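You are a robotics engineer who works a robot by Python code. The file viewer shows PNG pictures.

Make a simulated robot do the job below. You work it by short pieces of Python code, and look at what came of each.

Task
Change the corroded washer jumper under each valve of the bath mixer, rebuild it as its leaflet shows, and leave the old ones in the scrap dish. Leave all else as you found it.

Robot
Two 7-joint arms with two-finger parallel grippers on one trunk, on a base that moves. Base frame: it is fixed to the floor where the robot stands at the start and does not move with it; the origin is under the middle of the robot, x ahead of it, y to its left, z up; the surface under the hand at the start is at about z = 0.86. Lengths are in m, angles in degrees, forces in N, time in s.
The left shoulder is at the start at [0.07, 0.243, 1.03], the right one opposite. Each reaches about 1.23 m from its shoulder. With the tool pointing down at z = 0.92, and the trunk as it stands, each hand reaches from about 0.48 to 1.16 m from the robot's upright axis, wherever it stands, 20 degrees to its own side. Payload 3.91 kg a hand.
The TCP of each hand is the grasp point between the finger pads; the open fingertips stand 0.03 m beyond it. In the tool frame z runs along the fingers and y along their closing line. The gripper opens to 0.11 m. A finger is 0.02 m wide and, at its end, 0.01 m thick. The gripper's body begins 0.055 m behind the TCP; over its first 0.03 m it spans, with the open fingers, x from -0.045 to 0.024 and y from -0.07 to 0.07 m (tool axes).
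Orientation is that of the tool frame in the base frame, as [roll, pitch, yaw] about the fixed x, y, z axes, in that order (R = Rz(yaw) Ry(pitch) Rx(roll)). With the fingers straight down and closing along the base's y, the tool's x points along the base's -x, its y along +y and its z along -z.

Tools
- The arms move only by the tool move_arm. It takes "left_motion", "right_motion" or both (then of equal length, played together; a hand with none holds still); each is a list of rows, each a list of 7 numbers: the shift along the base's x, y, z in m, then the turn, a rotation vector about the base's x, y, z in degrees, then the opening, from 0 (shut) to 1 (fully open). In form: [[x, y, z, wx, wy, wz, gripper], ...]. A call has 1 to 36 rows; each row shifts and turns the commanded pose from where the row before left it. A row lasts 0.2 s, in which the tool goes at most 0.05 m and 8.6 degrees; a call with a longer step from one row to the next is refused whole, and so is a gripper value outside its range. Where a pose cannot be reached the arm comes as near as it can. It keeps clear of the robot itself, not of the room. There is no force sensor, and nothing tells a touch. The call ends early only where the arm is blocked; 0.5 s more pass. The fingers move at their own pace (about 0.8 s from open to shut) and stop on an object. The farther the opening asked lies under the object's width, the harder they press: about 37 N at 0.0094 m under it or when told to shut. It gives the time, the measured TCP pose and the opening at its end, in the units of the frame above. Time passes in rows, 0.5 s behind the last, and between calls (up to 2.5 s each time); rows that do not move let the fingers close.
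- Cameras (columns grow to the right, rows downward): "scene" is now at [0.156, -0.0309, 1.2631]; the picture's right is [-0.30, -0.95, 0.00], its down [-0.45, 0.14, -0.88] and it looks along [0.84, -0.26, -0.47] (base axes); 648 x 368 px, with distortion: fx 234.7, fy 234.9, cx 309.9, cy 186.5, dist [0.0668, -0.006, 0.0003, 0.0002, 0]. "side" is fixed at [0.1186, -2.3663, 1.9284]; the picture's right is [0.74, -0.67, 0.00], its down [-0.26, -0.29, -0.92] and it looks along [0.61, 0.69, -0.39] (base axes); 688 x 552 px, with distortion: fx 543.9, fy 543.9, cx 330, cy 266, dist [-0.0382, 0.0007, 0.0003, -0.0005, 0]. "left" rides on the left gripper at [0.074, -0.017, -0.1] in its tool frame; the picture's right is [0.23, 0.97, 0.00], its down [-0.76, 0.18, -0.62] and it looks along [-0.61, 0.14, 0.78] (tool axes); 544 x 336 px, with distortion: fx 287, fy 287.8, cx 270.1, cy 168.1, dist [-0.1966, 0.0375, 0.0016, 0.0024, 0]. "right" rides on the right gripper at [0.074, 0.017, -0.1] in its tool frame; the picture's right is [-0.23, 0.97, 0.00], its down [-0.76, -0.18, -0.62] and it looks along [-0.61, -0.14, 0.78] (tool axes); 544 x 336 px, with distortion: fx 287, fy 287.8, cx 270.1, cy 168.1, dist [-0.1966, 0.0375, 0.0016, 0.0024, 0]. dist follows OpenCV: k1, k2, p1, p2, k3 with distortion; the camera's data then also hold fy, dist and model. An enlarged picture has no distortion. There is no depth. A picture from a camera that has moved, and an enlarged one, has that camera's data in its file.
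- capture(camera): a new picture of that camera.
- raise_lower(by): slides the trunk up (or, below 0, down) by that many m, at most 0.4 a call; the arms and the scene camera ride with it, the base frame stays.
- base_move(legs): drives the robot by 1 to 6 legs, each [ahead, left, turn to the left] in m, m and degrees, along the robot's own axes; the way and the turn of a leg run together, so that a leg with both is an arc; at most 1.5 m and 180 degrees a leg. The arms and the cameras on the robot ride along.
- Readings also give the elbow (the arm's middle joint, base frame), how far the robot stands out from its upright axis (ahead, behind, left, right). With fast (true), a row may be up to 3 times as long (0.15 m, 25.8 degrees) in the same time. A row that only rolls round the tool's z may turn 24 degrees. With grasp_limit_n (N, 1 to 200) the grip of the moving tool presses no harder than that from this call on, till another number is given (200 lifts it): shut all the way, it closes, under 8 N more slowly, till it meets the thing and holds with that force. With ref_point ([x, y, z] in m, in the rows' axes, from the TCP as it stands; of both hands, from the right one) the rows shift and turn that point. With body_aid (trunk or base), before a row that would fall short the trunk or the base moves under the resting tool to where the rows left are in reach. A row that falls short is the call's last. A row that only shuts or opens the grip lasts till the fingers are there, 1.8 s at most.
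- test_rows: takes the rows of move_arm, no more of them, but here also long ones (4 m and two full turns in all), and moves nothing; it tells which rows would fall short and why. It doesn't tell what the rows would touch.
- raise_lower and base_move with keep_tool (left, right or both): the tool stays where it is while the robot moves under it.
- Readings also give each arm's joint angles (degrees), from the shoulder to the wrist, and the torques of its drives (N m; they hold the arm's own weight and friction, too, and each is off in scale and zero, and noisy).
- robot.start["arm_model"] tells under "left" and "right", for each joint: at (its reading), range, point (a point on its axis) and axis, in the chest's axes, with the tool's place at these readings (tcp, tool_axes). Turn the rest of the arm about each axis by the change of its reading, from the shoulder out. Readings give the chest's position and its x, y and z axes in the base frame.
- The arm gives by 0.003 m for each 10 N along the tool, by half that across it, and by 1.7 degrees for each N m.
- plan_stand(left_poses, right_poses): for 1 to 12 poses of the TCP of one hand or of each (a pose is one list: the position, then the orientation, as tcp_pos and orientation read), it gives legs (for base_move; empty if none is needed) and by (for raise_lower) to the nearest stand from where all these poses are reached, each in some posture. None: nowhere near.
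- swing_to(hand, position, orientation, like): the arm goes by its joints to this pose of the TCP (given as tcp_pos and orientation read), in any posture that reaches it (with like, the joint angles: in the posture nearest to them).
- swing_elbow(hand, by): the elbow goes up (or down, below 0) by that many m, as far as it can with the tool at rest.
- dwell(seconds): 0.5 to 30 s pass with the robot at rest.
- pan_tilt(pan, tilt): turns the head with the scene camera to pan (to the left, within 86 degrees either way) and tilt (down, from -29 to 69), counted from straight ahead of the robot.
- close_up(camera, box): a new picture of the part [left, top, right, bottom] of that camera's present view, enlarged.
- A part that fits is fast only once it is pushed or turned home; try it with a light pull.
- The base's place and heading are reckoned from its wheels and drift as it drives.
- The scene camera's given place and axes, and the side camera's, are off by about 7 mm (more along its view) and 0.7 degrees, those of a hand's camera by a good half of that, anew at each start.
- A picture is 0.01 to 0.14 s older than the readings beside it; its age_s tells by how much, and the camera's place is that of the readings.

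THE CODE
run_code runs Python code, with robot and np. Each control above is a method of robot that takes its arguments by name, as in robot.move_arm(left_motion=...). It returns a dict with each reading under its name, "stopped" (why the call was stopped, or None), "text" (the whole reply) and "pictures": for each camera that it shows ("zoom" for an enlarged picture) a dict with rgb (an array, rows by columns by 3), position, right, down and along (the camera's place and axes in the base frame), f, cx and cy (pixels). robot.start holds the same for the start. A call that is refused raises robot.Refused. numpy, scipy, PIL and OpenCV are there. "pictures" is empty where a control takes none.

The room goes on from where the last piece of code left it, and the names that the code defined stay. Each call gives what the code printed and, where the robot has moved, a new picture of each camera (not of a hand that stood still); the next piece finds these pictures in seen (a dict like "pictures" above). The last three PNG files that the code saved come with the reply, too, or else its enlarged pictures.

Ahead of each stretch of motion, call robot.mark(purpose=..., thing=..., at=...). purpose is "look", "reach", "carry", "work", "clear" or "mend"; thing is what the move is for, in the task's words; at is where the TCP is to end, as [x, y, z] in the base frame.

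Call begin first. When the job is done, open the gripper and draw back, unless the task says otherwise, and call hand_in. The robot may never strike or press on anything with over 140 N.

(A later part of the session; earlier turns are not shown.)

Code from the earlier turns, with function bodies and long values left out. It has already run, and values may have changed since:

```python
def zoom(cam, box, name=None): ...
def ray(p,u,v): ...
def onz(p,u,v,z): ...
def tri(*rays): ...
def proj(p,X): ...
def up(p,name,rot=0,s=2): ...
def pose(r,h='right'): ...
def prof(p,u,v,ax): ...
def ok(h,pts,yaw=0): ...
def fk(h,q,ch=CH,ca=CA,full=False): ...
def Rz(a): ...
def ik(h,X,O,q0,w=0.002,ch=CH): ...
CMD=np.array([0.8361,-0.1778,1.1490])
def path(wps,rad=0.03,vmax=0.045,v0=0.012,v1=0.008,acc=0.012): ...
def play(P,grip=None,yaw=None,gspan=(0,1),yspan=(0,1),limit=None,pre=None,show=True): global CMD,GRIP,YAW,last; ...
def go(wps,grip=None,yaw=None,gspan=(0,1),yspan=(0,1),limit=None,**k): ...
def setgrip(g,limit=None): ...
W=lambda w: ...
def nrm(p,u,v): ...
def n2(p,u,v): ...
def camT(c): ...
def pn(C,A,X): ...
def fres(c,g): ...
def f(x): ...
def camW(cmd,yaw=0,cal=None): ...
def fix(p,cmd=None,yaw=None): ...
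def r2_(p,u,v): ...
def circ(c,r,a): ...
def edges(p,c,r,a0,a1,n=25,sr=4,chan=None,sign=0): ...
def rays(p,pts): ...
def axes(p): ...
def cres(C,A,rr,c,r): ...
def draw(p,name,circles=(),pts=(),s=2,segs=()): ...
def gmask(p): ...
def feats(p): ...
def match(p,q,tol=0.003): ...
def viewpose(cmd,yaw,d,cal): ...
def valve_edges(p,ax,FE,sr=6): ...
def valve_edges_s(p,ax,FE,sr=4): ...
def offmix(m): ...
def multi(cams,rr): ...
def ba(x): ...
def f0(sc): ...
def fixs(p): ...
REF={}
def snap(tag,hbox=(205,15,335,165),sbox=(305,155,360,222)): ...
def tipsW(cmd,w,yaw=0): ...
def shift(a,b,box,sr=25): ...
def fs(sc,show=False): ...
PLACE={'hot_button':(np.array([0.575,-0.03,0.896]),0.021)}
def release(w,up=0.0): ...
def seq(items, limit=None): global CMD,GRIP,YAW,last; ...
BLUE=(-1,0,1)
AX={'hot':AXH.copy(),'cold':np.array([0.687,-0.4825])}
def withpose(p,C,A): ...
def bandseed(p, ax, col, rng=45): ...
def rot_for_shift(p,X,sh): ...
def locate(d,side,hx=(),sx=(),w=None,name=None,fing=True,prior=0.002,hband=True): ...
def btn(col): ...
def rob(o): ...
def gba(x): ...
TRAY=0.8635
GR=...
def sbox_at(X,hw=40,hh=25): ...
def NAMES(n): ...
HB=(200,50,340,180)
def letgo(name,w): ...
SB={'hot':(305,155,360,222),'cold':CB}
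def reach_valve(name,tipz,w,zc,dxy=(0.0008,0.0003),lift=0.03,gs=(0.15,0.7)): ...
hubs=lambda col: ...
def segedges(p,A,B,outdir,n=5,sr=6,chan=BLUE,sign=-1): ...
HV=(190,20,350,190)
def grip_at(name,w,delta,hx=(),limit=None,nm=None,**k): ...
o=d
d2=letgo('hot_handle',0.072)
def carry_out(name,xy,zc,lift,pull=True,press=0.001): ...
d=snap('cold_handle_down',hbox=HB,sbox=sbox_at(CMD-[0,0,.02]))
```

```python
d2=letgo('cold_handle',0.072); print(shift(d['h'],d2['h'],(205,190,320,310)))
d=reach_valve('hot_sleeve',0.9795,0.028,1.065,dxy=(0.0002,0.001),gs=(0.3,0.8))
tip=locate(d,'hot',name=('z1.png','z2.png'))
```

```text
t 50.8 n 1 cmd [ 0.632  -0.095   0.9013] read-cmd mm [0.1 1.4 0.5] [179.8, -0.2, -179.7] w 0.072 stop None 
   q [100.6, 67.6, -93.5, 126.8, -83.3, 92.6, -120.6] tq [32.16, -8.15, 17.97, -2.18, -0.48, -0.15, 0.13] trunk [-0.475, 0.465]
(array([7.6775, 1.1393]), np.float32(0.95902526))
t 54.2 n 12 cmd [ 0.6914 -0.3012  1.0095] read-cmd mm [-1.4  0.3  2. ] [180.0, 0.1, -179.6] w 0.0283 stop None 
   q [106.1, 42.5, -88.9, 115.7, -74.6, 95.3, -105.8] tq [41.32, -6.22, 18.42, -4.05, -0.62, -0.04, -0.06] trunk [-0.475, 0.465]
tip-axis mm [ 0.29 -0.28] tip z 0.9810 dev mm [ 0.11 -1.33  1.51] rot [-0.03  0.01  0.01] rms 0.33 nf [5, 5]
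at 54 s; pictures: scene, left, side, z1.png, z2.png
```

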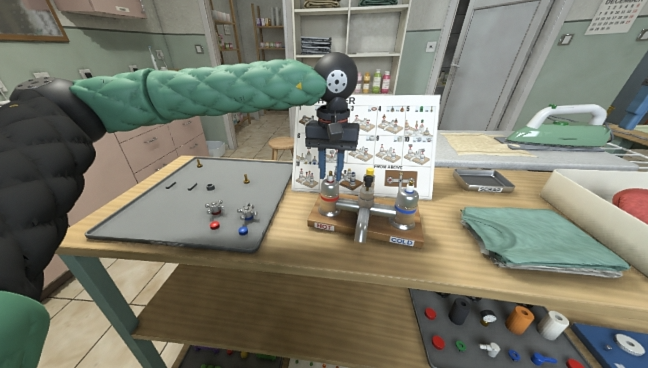

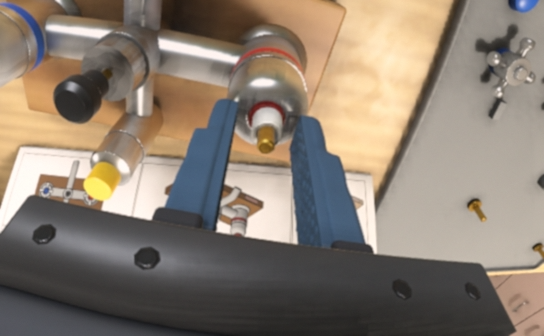

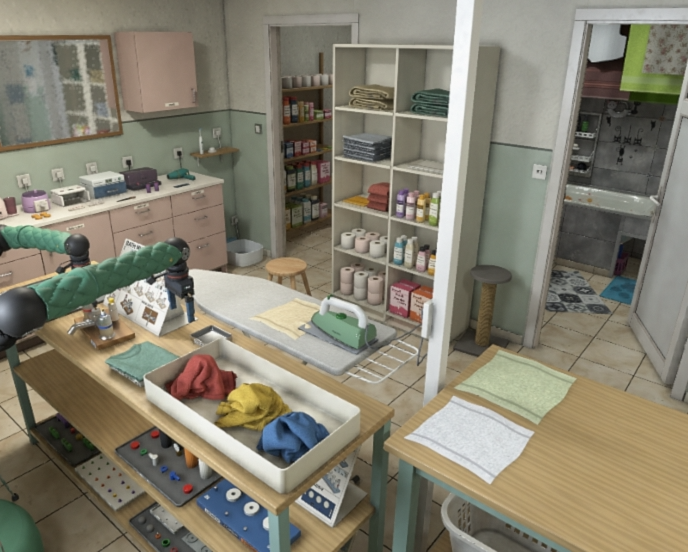

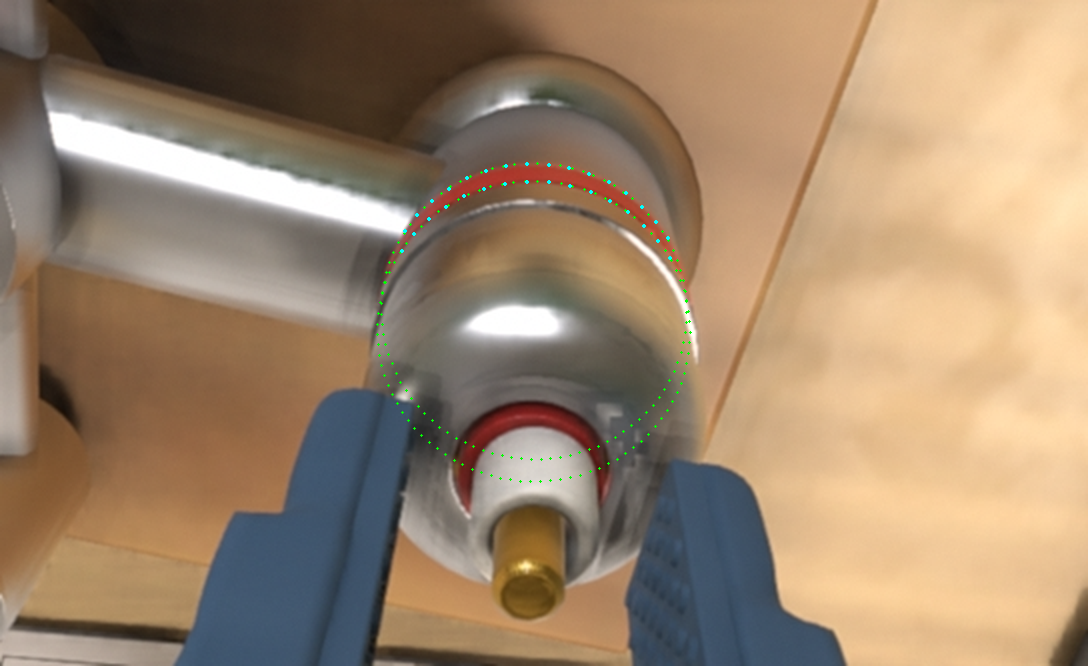

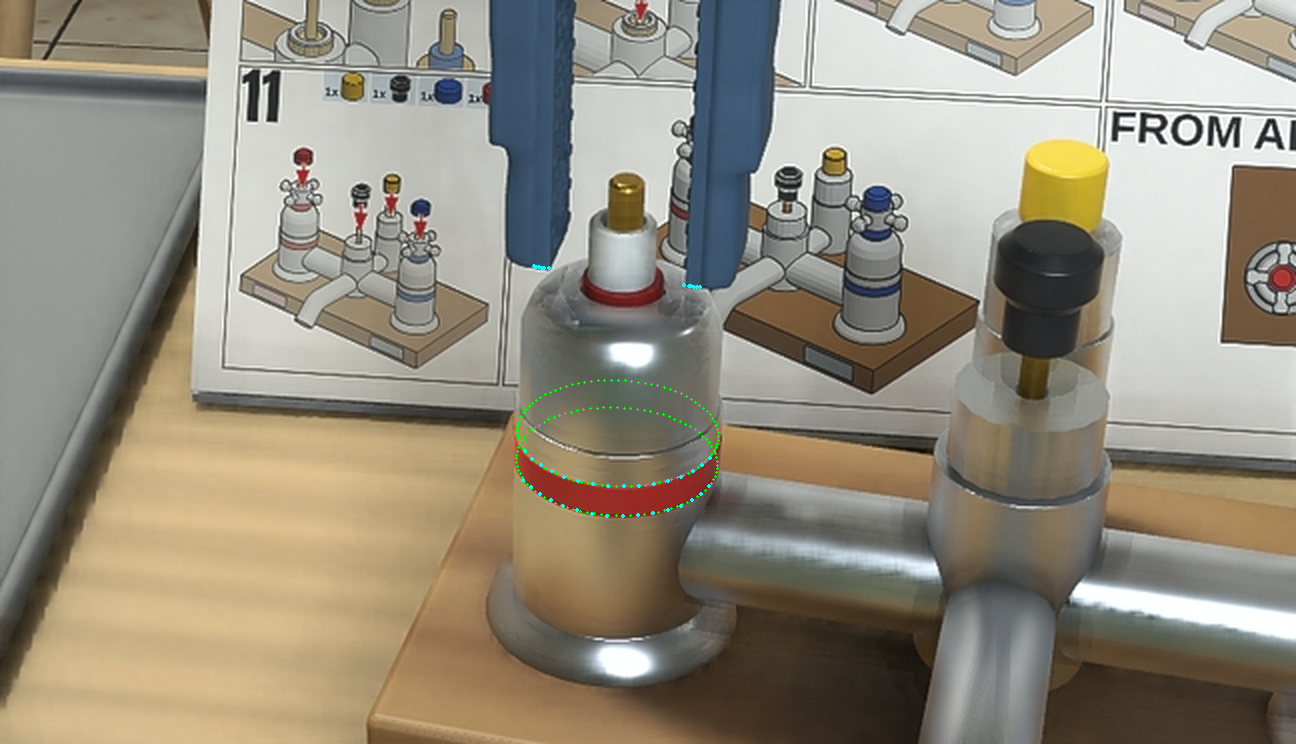

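```python
d=grip_at('hot_sleeve',0.021,np.array([-0.0002,0.0003,-0.002]))
up(d['h'],'z1.png')
robot.mark(purpose='work',thing=NAMES('hot_sleeve'),at=list(CMD+[0,0,0.029]))
play([CMD+[0,0,z] for z in (0.002,0.006,0.012,0.020,0.029)])
d=snap('hot_sleeve_off',hbox=HV,sbox=(305,148,360,222)); up(d['h'],'z2.png'); up(d['s'],'z3.png'); locate(d,'hot')
```

```text
t 55.1 n 3 cmd [ 0.6912 -0.3009  1.0075] read-cmd mm [-0.6  1.3  2.9] [179.9, 0.1, -179.6] w 0.0135 stop None 
   q [106.0, 42.6, -89.0, 115.6, -74.7, 95.3, -105.9] tq [40.86, -3.03, 15.8, -4.67, -0.4, 0.1, 0.0] trunk [-0.475, 0.465]
tip-axis mm [0.44 0.74] tip z 0.9795 dev mm [ 0.46 -0.6   1.98] rot [-0.04 -0.01  0.02] rms 0.38 nf [5, 5]
t 56.7 n 5 cmd [ 0.6912 -0.3009  1.0365] read-cmd mm [-1.7  2.1 -0.5] [179.9, 0.0, -179.6] w 0.0135 stop None 
   q [107.9, 42.3, -88.2, 114.6, -72.7, 96.8, -106.3] tq [40.93, -5.99, 18.93, -5.46, -0.3, 0.01, 0.0] trunk [-0.475, 0.465]
tip-axis mm [-0.67  1.8 ] tip z 1.0080 dev mm [-0.65  0.45  1.45] rot [-0.   -0.02  0.01] rms 0.46 nf [5, 5]
at 57 s; pictures: scene, left, side, z1.png, z2.png, z3.png
```

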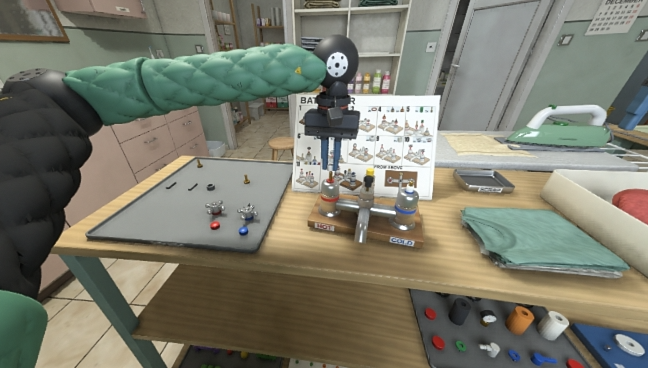

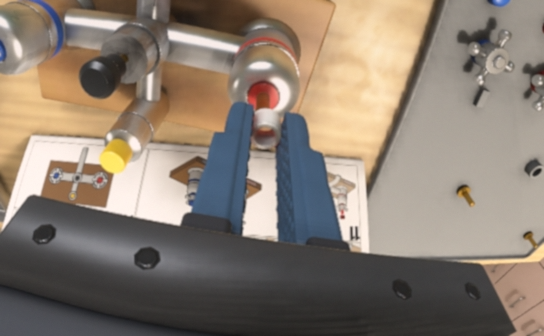

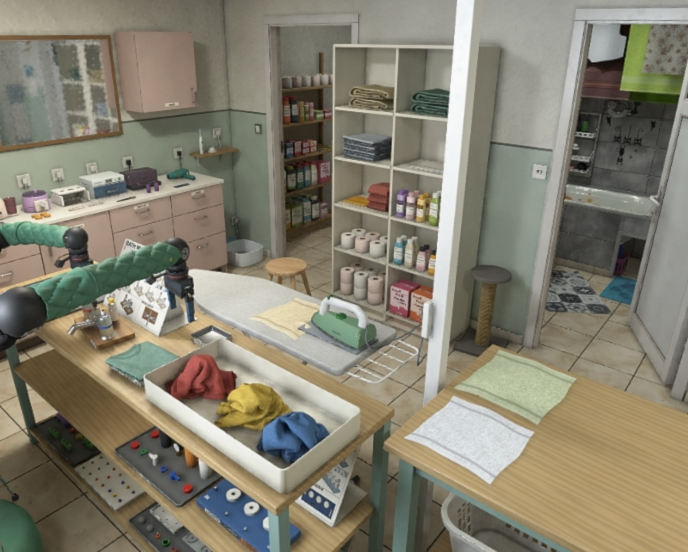

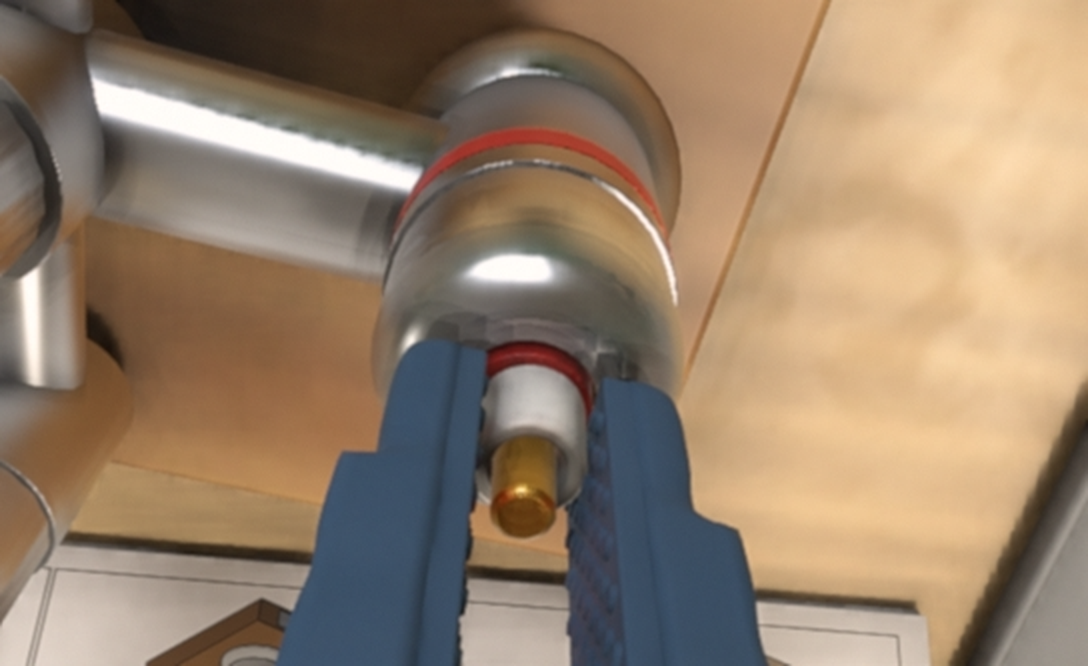

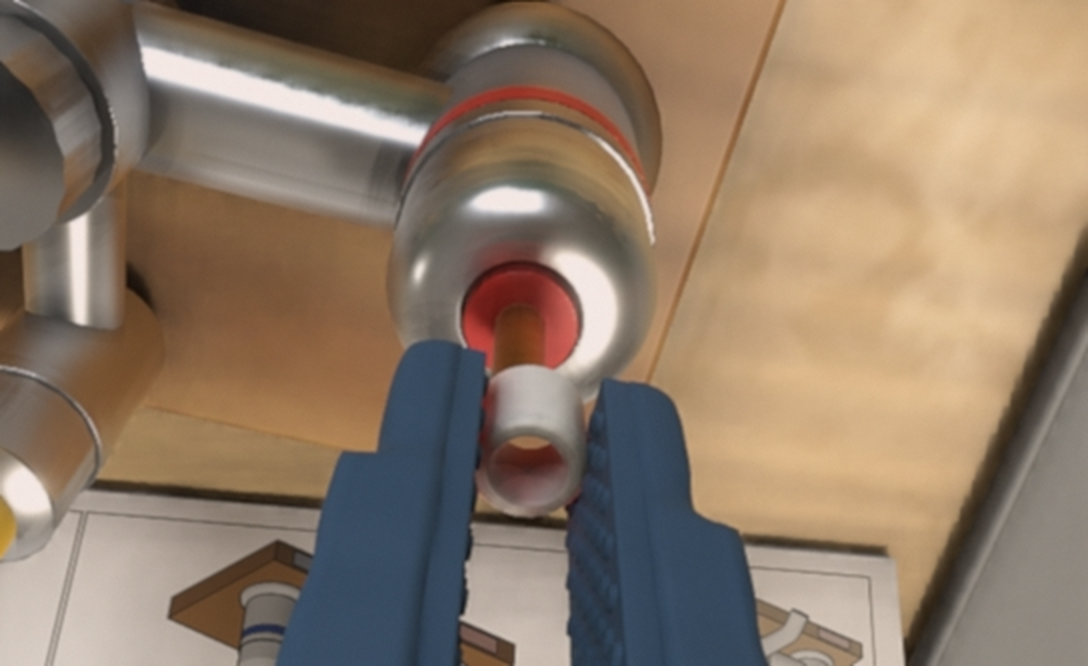

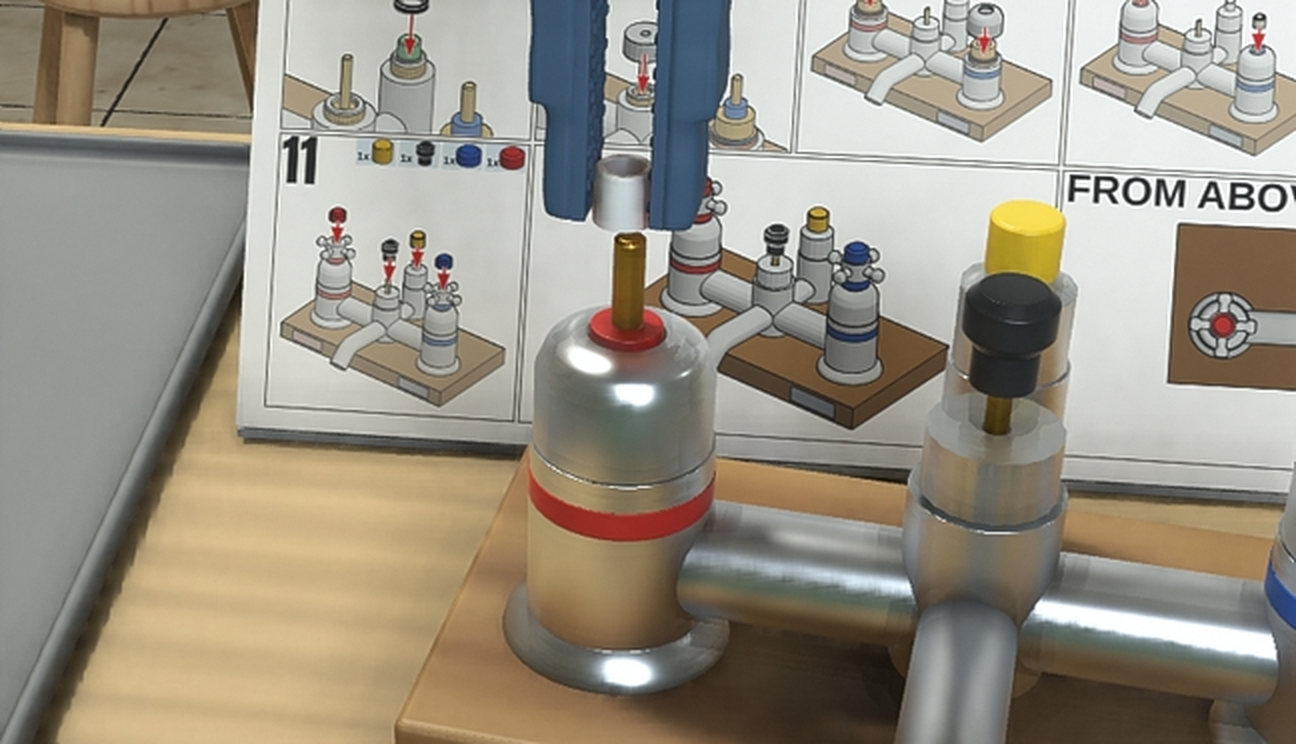

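```python
GR['hot_sleeve']=dict(off=REF['hot_sleeve_seated']['tip']-np.r_[AX['hot'],0.9752])
carry_out('hot_sleeve',(0.70,-0.015),1.06,0.005,pull=False,press=0.001)
d=snap('hot_sleeve_down',hbox=HB,sbox=sbox_at(CMD-[0,0,.02]))
d2=letgo('hot_sleeve',0.028); up(d['h'],'z1.png',s=1); up(d2['h'],'z2.png',s=1); up(d2['s'],'z3.png',s=1)
print(shift(d['h'],d2['h'],(242,145,285,240)))
```

```text
t 60.5 n 14 cmd [ 0.7    -0.015   0.8968] read-cmd mm [-0.5  1.8  1.7] [179.9, 0.0, -179.6] w 0.0135 stop None 
   q [98.3, 69.4, -92.7, 116.1, -85.6, 93.0, -133.0] tq [31.79, -5.72, 19.2, -1.63, -0.59, 0.16, 0.09] trunk [-0.475, 0.465]
t 61.1 n 1 cmd [ 0.7    -0.015   0.8968] read-cmd mm [-0.4  1.8  2.1] [180.0, 0.0, -179.6] w 0.0275 stop None 
   q [98.3, 69.4, -92.7, 116.1, -85.5, 93.1, -133.0] tq [34.44, -5.86, 18.77, -0.59, -0.38, 0.13, 0.35] trunk [-0.475, 0.465]
(array([ 0.0436, -4.8074]), np.float32(0.9570758))
at 61 s; pictures: scene, left, side, z1.png, z2.png, z3.png
```

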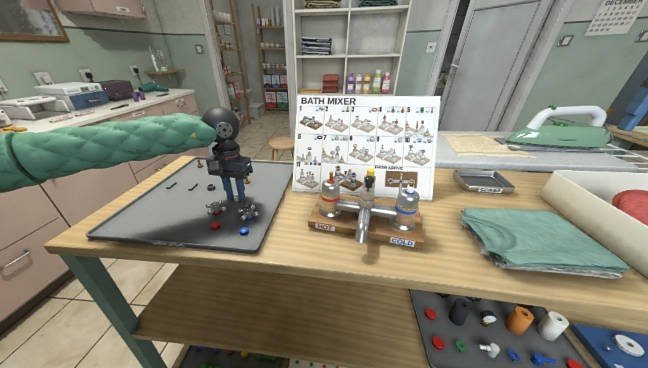

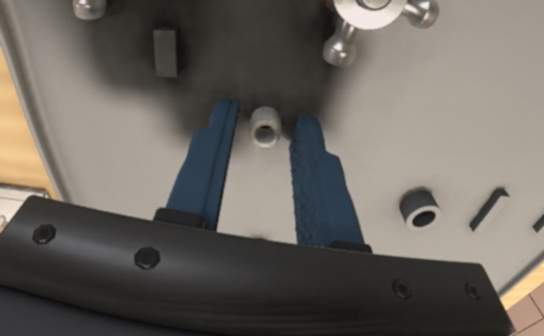

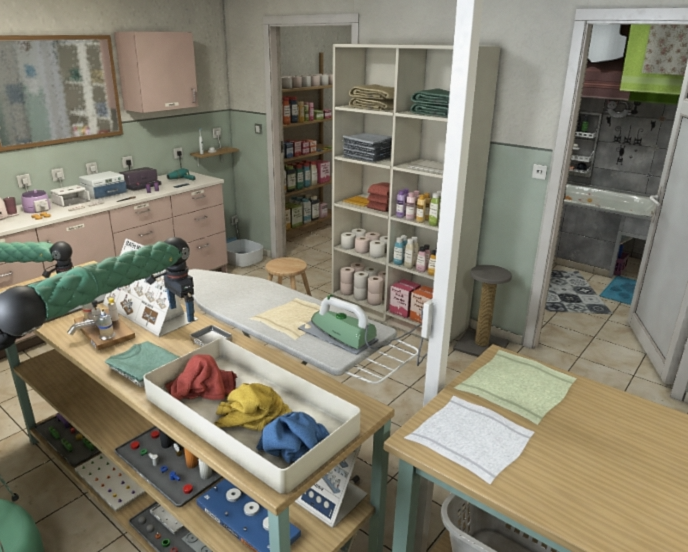

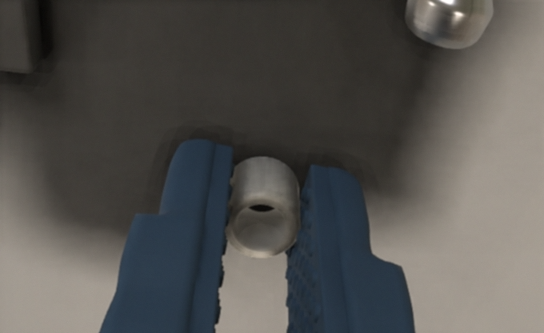

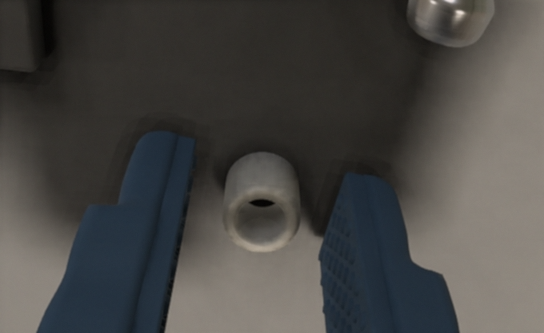

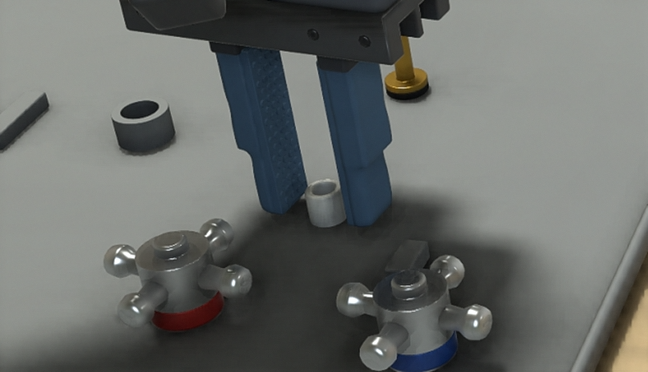

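```python
d=reach_valve('cold_sleeve',0.9785,0.028,1.065,dxy=(-0.001,0.0),gs=(0.3,0.8))
tip=locate(d,'cold',name=('z1.png','z2.png'))
```

```text
t 65.7 n 17 cmd [ 0.6892 -0.4823  1.0085] read-cmd mm [-0.1  2.1  1.6] [179.9, 0.0, -179.6] w 0.0275 stop None 
   q [106.7, 23.8, -89.6, 107.5, -73.8, 92.1, -95.8] tq [47.0, -0.41, 20.24, -4.17, 0.04, 0.13, -0.06] trunk [-0.475, 0.465]
tip-axis mm [1.14 0.02] tip z 0.9790 dev mm [ 2.16 -0.03  0.55] rot [-0.02 -0.02  0.01] rms 0.41 nf [5, 5]
at 66 s; pictures: scene, left, side, z1.png, z2.png
```

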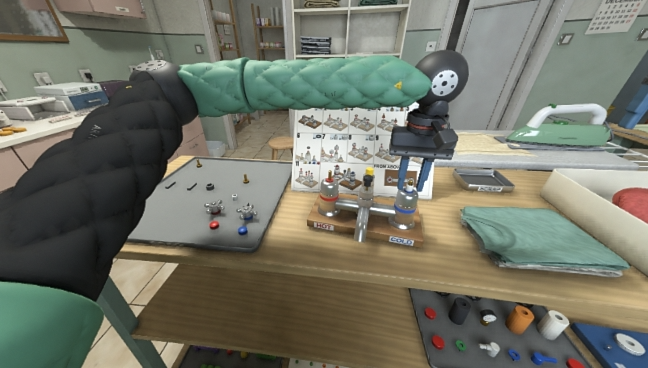

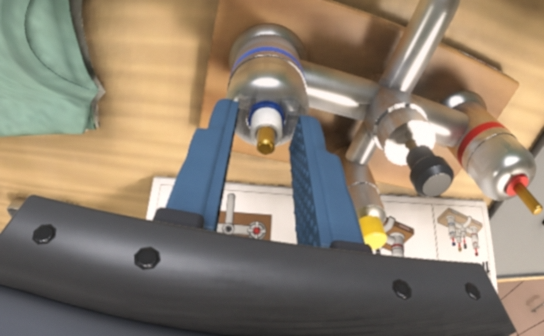

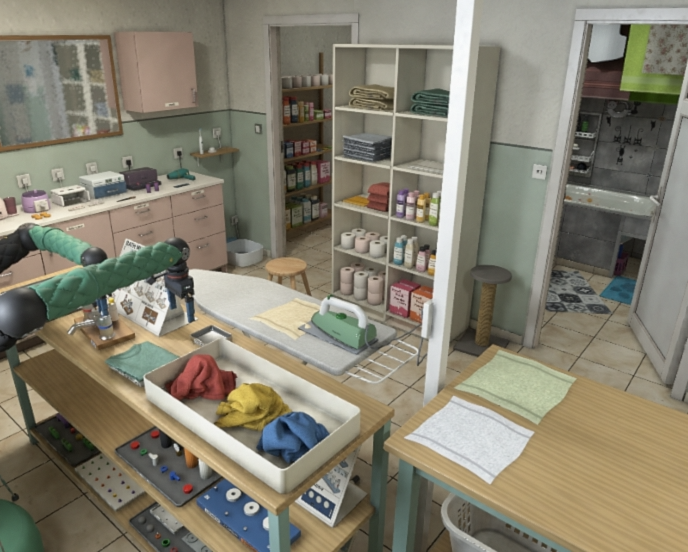

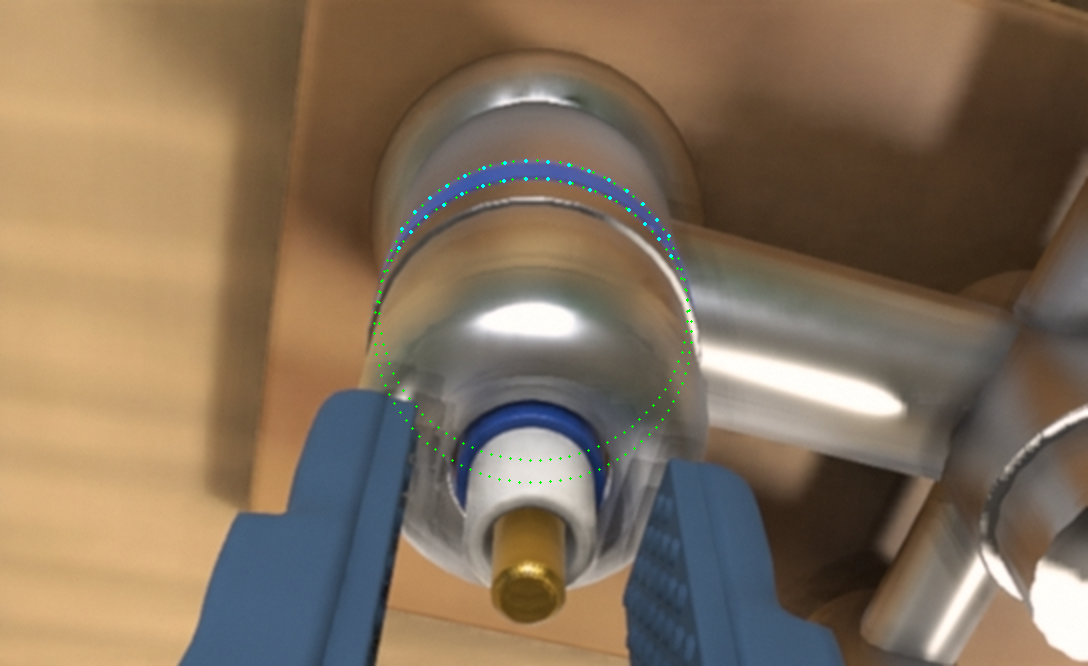

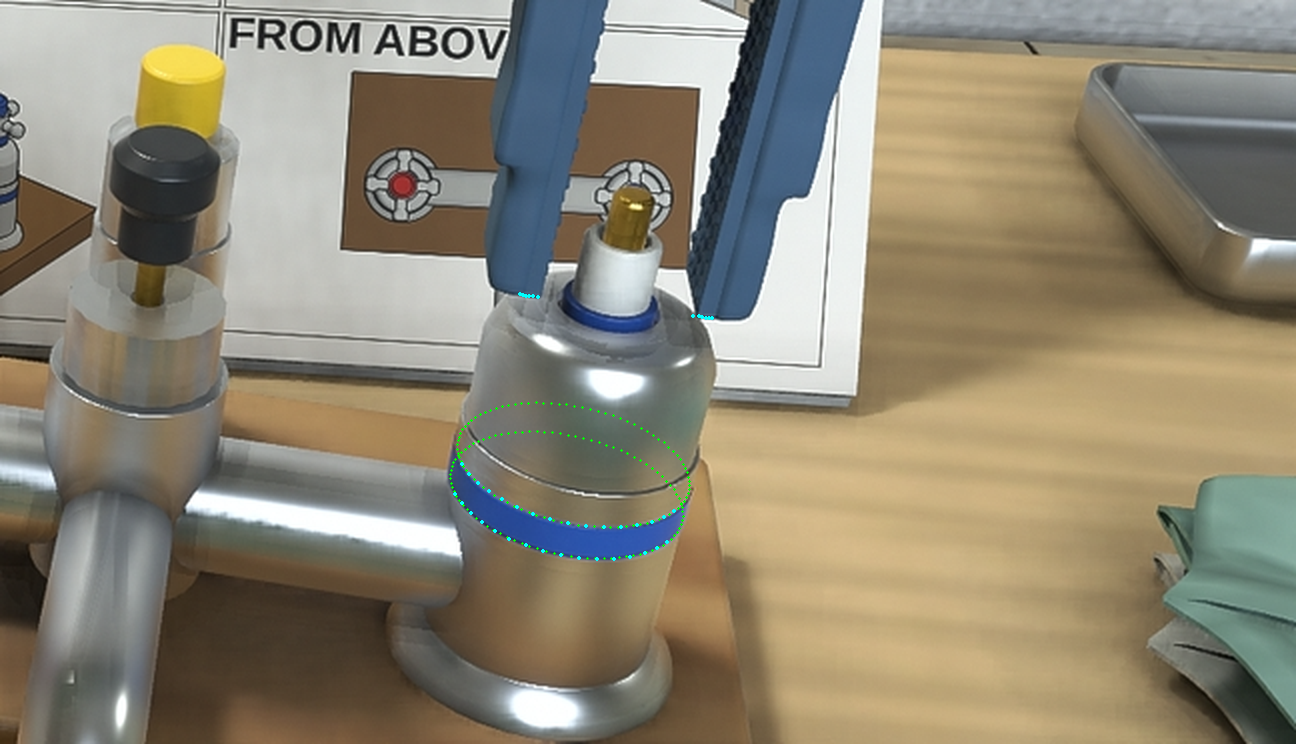

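```python
d=grip_at('cold_sleeve',0.021,np.zeros(3))
GR['cold_sleeve']=dict(off=d['tip']-np.r_[AX['cold'],0.9752])
assert 0.012<d['w']<0.015
carry_out('cold_sleeve',(0.705,-0.105),1.075,0.04,press=0.002)
d=snap('cold_sleeve_down',hbox=HB,sbox=sbox_at(CMD-[0,0,.02]))
d2=letgo('cold_sleeve',0.028); up(d['h'],'z1.png',s=1); up(d2['h'],'z2.png',s=1); up(d2['s'],'z3.png',s=1)
print(shift(d['h'],d2['h'],(242,145,285,240)))
o=REF['hot_sleeve_off']
for n,uv in [('seam L',(532,440)),('seam R',(716,452)),('shoulder L',(535,370)),('shoulder R',(715,378)),('L2',(541,345)),('R2',(711,352)),('L3',(560,320)),('R3',(694,326))]: print(n,np.round(prof(o['S'],(uv[0]-.5)/2,(uv[1]-.5)/2,AX['hot']),4))
def zfront(p,u,v,ax,r):
    o_,dd=ray(p,(u-.5)/2,(v-.5)/2); a=dd[:2]@dd[:2]; b=2*(o_[:2]-ax)@dd[:2]; c=(o_[:2]-ax)@(o_[:2]-ax)-r*r; t=(-b-np.sqrt(b*b-4*a*c))/(2*a); return (o_+t*dd)[2]
print('seam z',zfront(o['S'],625,486,AX['hot'],0.0228))
```

```text
t 66.2 n 1 cmd [ 0.6892 -0.4823  1.0085] read-cmd mm [-0.2  2.   1.9] [179.8, -0.1, -179.6] w 0.0136 stop None 
   q [106.8, 23.8, -89.6, 107.5, -73.7, 92.2, -95.8] tq [46.5, -0.93, 19.61, -3.74, -0.3, 0.06, 0.36] trunk [-0.475, 0.465]
tip-axis mm [0.83 0.15] tip z 0.9796 dev mm [1.86 0.11 1.14] rot [-0.   -0.03  0.01] rms 0.43 nf [5, 5]
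t 70.5 n 20 cmd [ 0.705  -0.105   0.8959] read-cmd mm [-0.4  3.   2.4] [179.9, -0.1, -179.6] w 0.0136 stop None 
   q [98.4, 61.8, -92.8, 117.7, -84.7, 92.2, -124.0] tq [33.96, -5.42, 18.9, -0.26, -0.4, 0.11, -0.09] trunk [-0.475, 0.465]
t 71.7 n 1 cmd [ 0.705  -0.105   0.8959] read-cmd mm [-1.6  1.6  0.5] [179.9, -0.1, -179.5] w 0.0276 stop None 
   q [98.4, 61.8, -92.8, 117.7, -84.7, 92.2, -123.9] tq [35.12, -4.95, 19.61, -1.9, -0.46, 0.07, 0.0] trunk [-0.475, 0.465]
(array([2.6412, 1.9675]), np.float32(0.97076887))
seam L [0.0227 0.9426]
seam R [0.0234 0.9409]
shoulder L [0.0222 0.9628]
shoulder R [0.0221 0.9622]
L2 [0.0208 0.9699]
R2 [0.0208 0.9694]
L3 [0.0162 0.9768]
R3 [0.0164 0.9763]
seam z 0.9437005784738808
at 72 s; pictures: scene, left, side, z1.png, z2.png, z3.png
```

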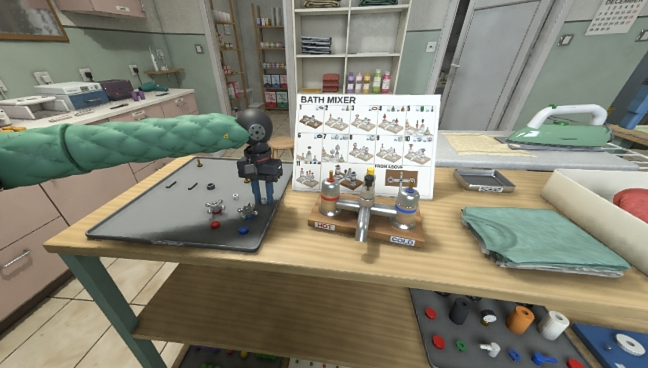

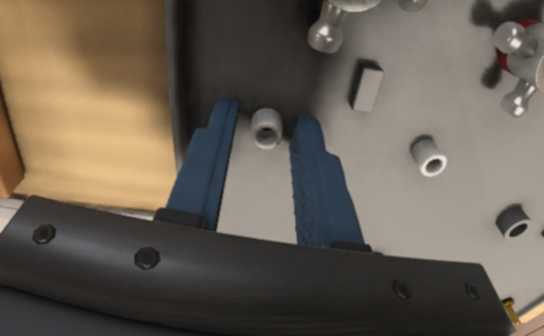

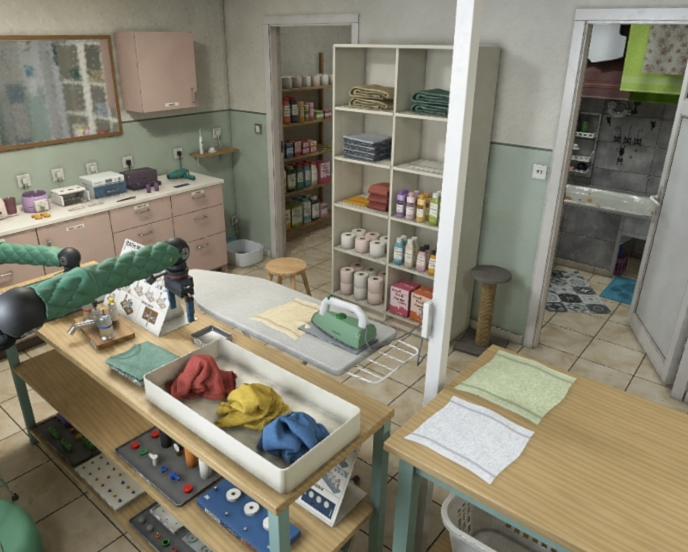

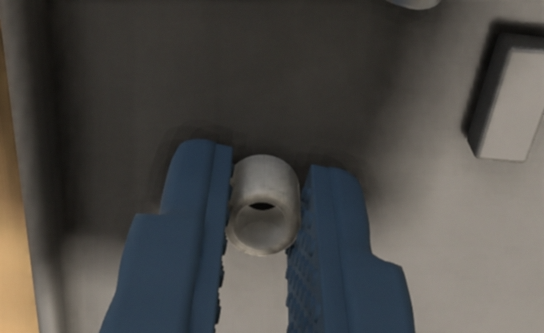

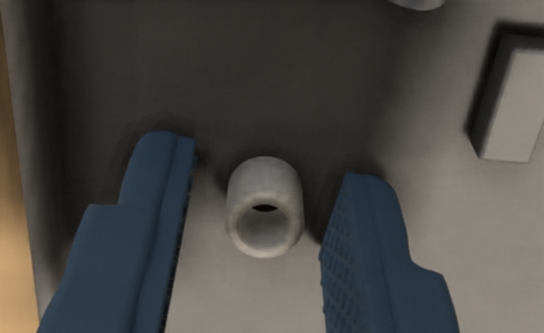

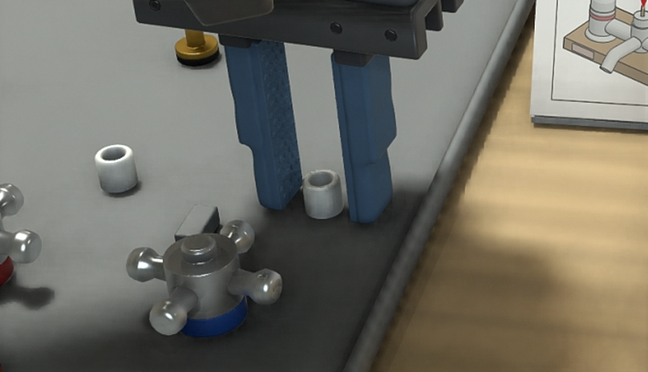

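```python
d=reach_valve('hot_shroud',0.9478,0.060,1.05,dxy=(0.0,0.001),gs=(0.15,0.6))
tip=locate(d,'hot',name=('z1.png','z2.png'))
```

```text
t 75.1 n 12 cmd [ 0.6912 -0.3012  0.9778] read-cmd mm [-1.   1.1  0.4] [179.7, -0.1, -179.5] w 0.0598 stop None 
   q [103.8, 42.8, -89.9, 116.7, -77.2, 94.0, -105.5] tq [41.67, -3.19, 17.81, -3.89, -0.09, -0.01, 0.16] trunk [-0.475, 0.465]
tip-axis mm [0.18 0.93] tip z 0.9484 dev mm [ 0.2  -0.11  0.55] rot [-0.01  0.03  0.01] rms 0.46 nf [5, 5]
at 75 s; pictures: scene, left, side, z1.png, z2.png
```

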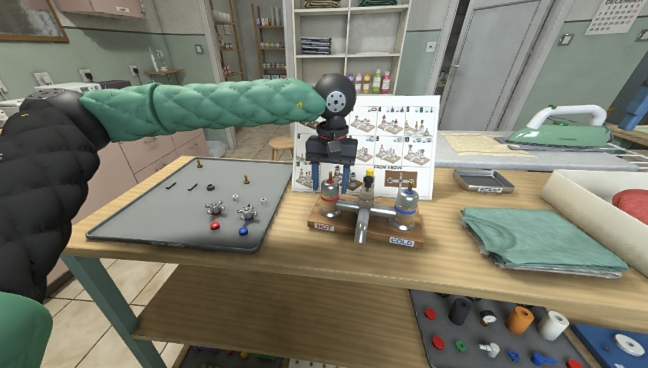

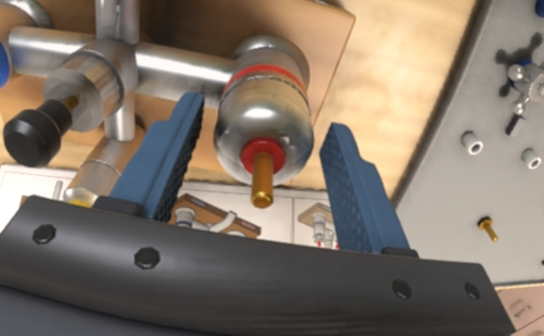

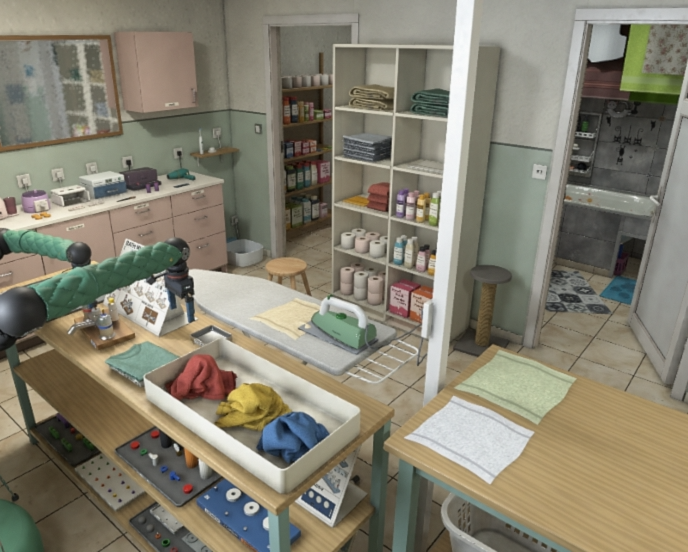

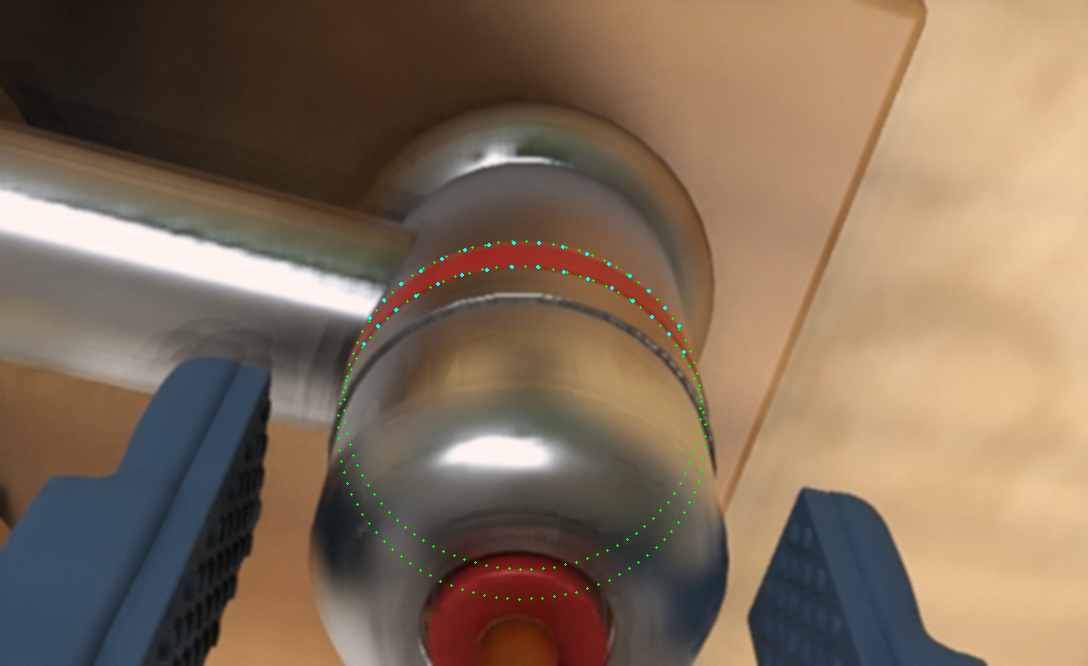

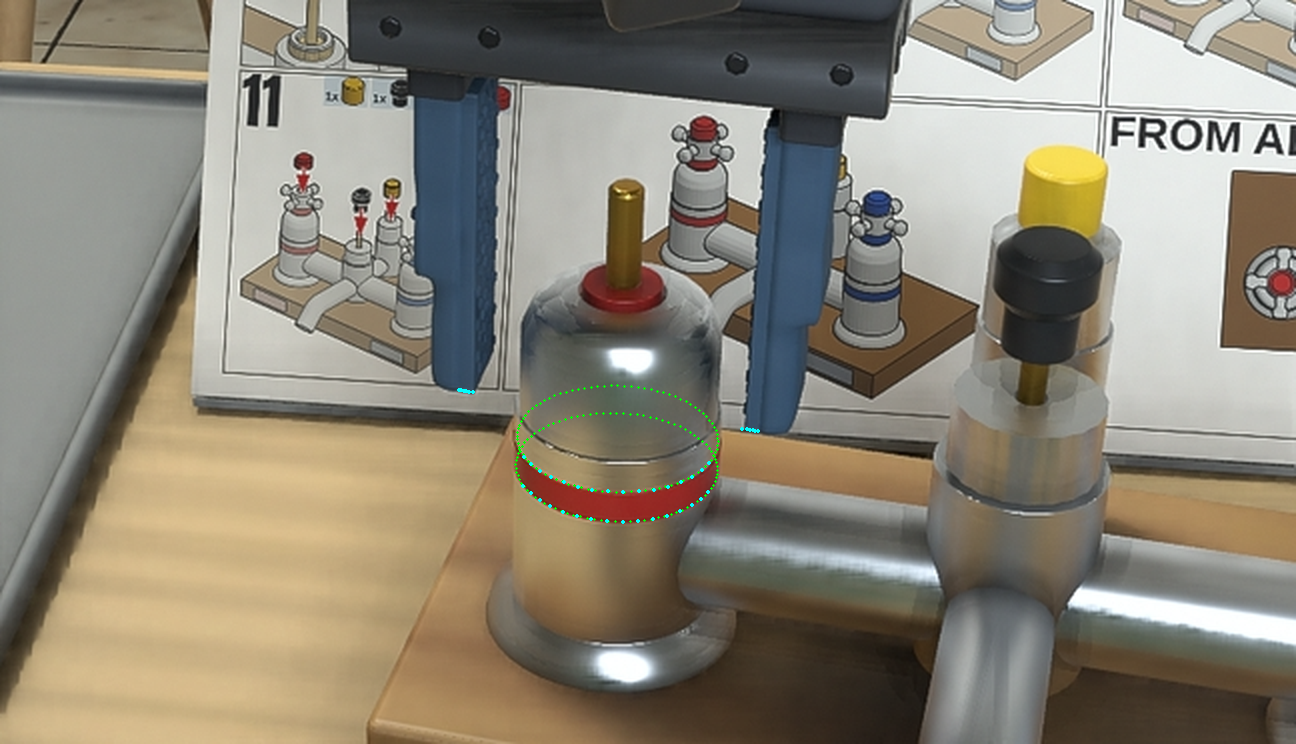

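```python
HV=(180,25,355,215)
d=grip_at('hot_shroud',0.052,np.array([0,-0.0009,0]))
up(d['h'],'z1.png')
robot.mark(purpose='work',thing=NAMES('hot_shroud'),at=list(CMD+[0,0,0.009]))
play([CMD+[0,0,z] for z in (0.002,0.005,0.009)])
d=snap('hot_shroud_off',hbox=HV,sbox=SB['hot']); up(d['h'],'z2.png'); up(d['s'],'z3.png'); locate(d,'hot')
```

```text
t 76.7 n 3 cmd [ 0.6912 -0.3021  0.9778] read-cmd mm [-0.1  2.1  1.3] [179.9, -0.2, -179.5] w 0.0443 stop None 
   q [103.7, 42.8, -89.8, 116.7, -77.1, 93.9, -105.4] tq [39.69, -5.88, 18.03, -1.8, -0.23, 0.07, 0.1] trunk [-0.475, 0.465]
tip-axis mm [0.05 0.22] tip z 0.9489 dev mm [0.08 0.08 1.11] rot [-0.01  0.05  0.01] rms 0.46 nf [5, 5]
t 77.8 n 3 cmd [ 0.6912 -0.3021  0.9868] read-cmd mm [-1.   2.5  1.6] [179.8, -0.2, -179.5] w 0.0443 stop None 
   q [104.2, 42.7, -89.3, 116.3, -76.4, 94.5, -105.6] tq [41.59, -6.22, 19.71, -3.95, -0.38, 0.3, 0.22] trunk [-0.475, 0.465]
tip-axis mm [0.46 0.06] tip z 0.9574 dev mm [ 0.48 -0.09  0.62] rot [-0.03  0.08  0.01] rms 0.39 nf [5, 5]
at 78 s; pictures: scene, left, side, z1.png, z2.png, z3.png
```

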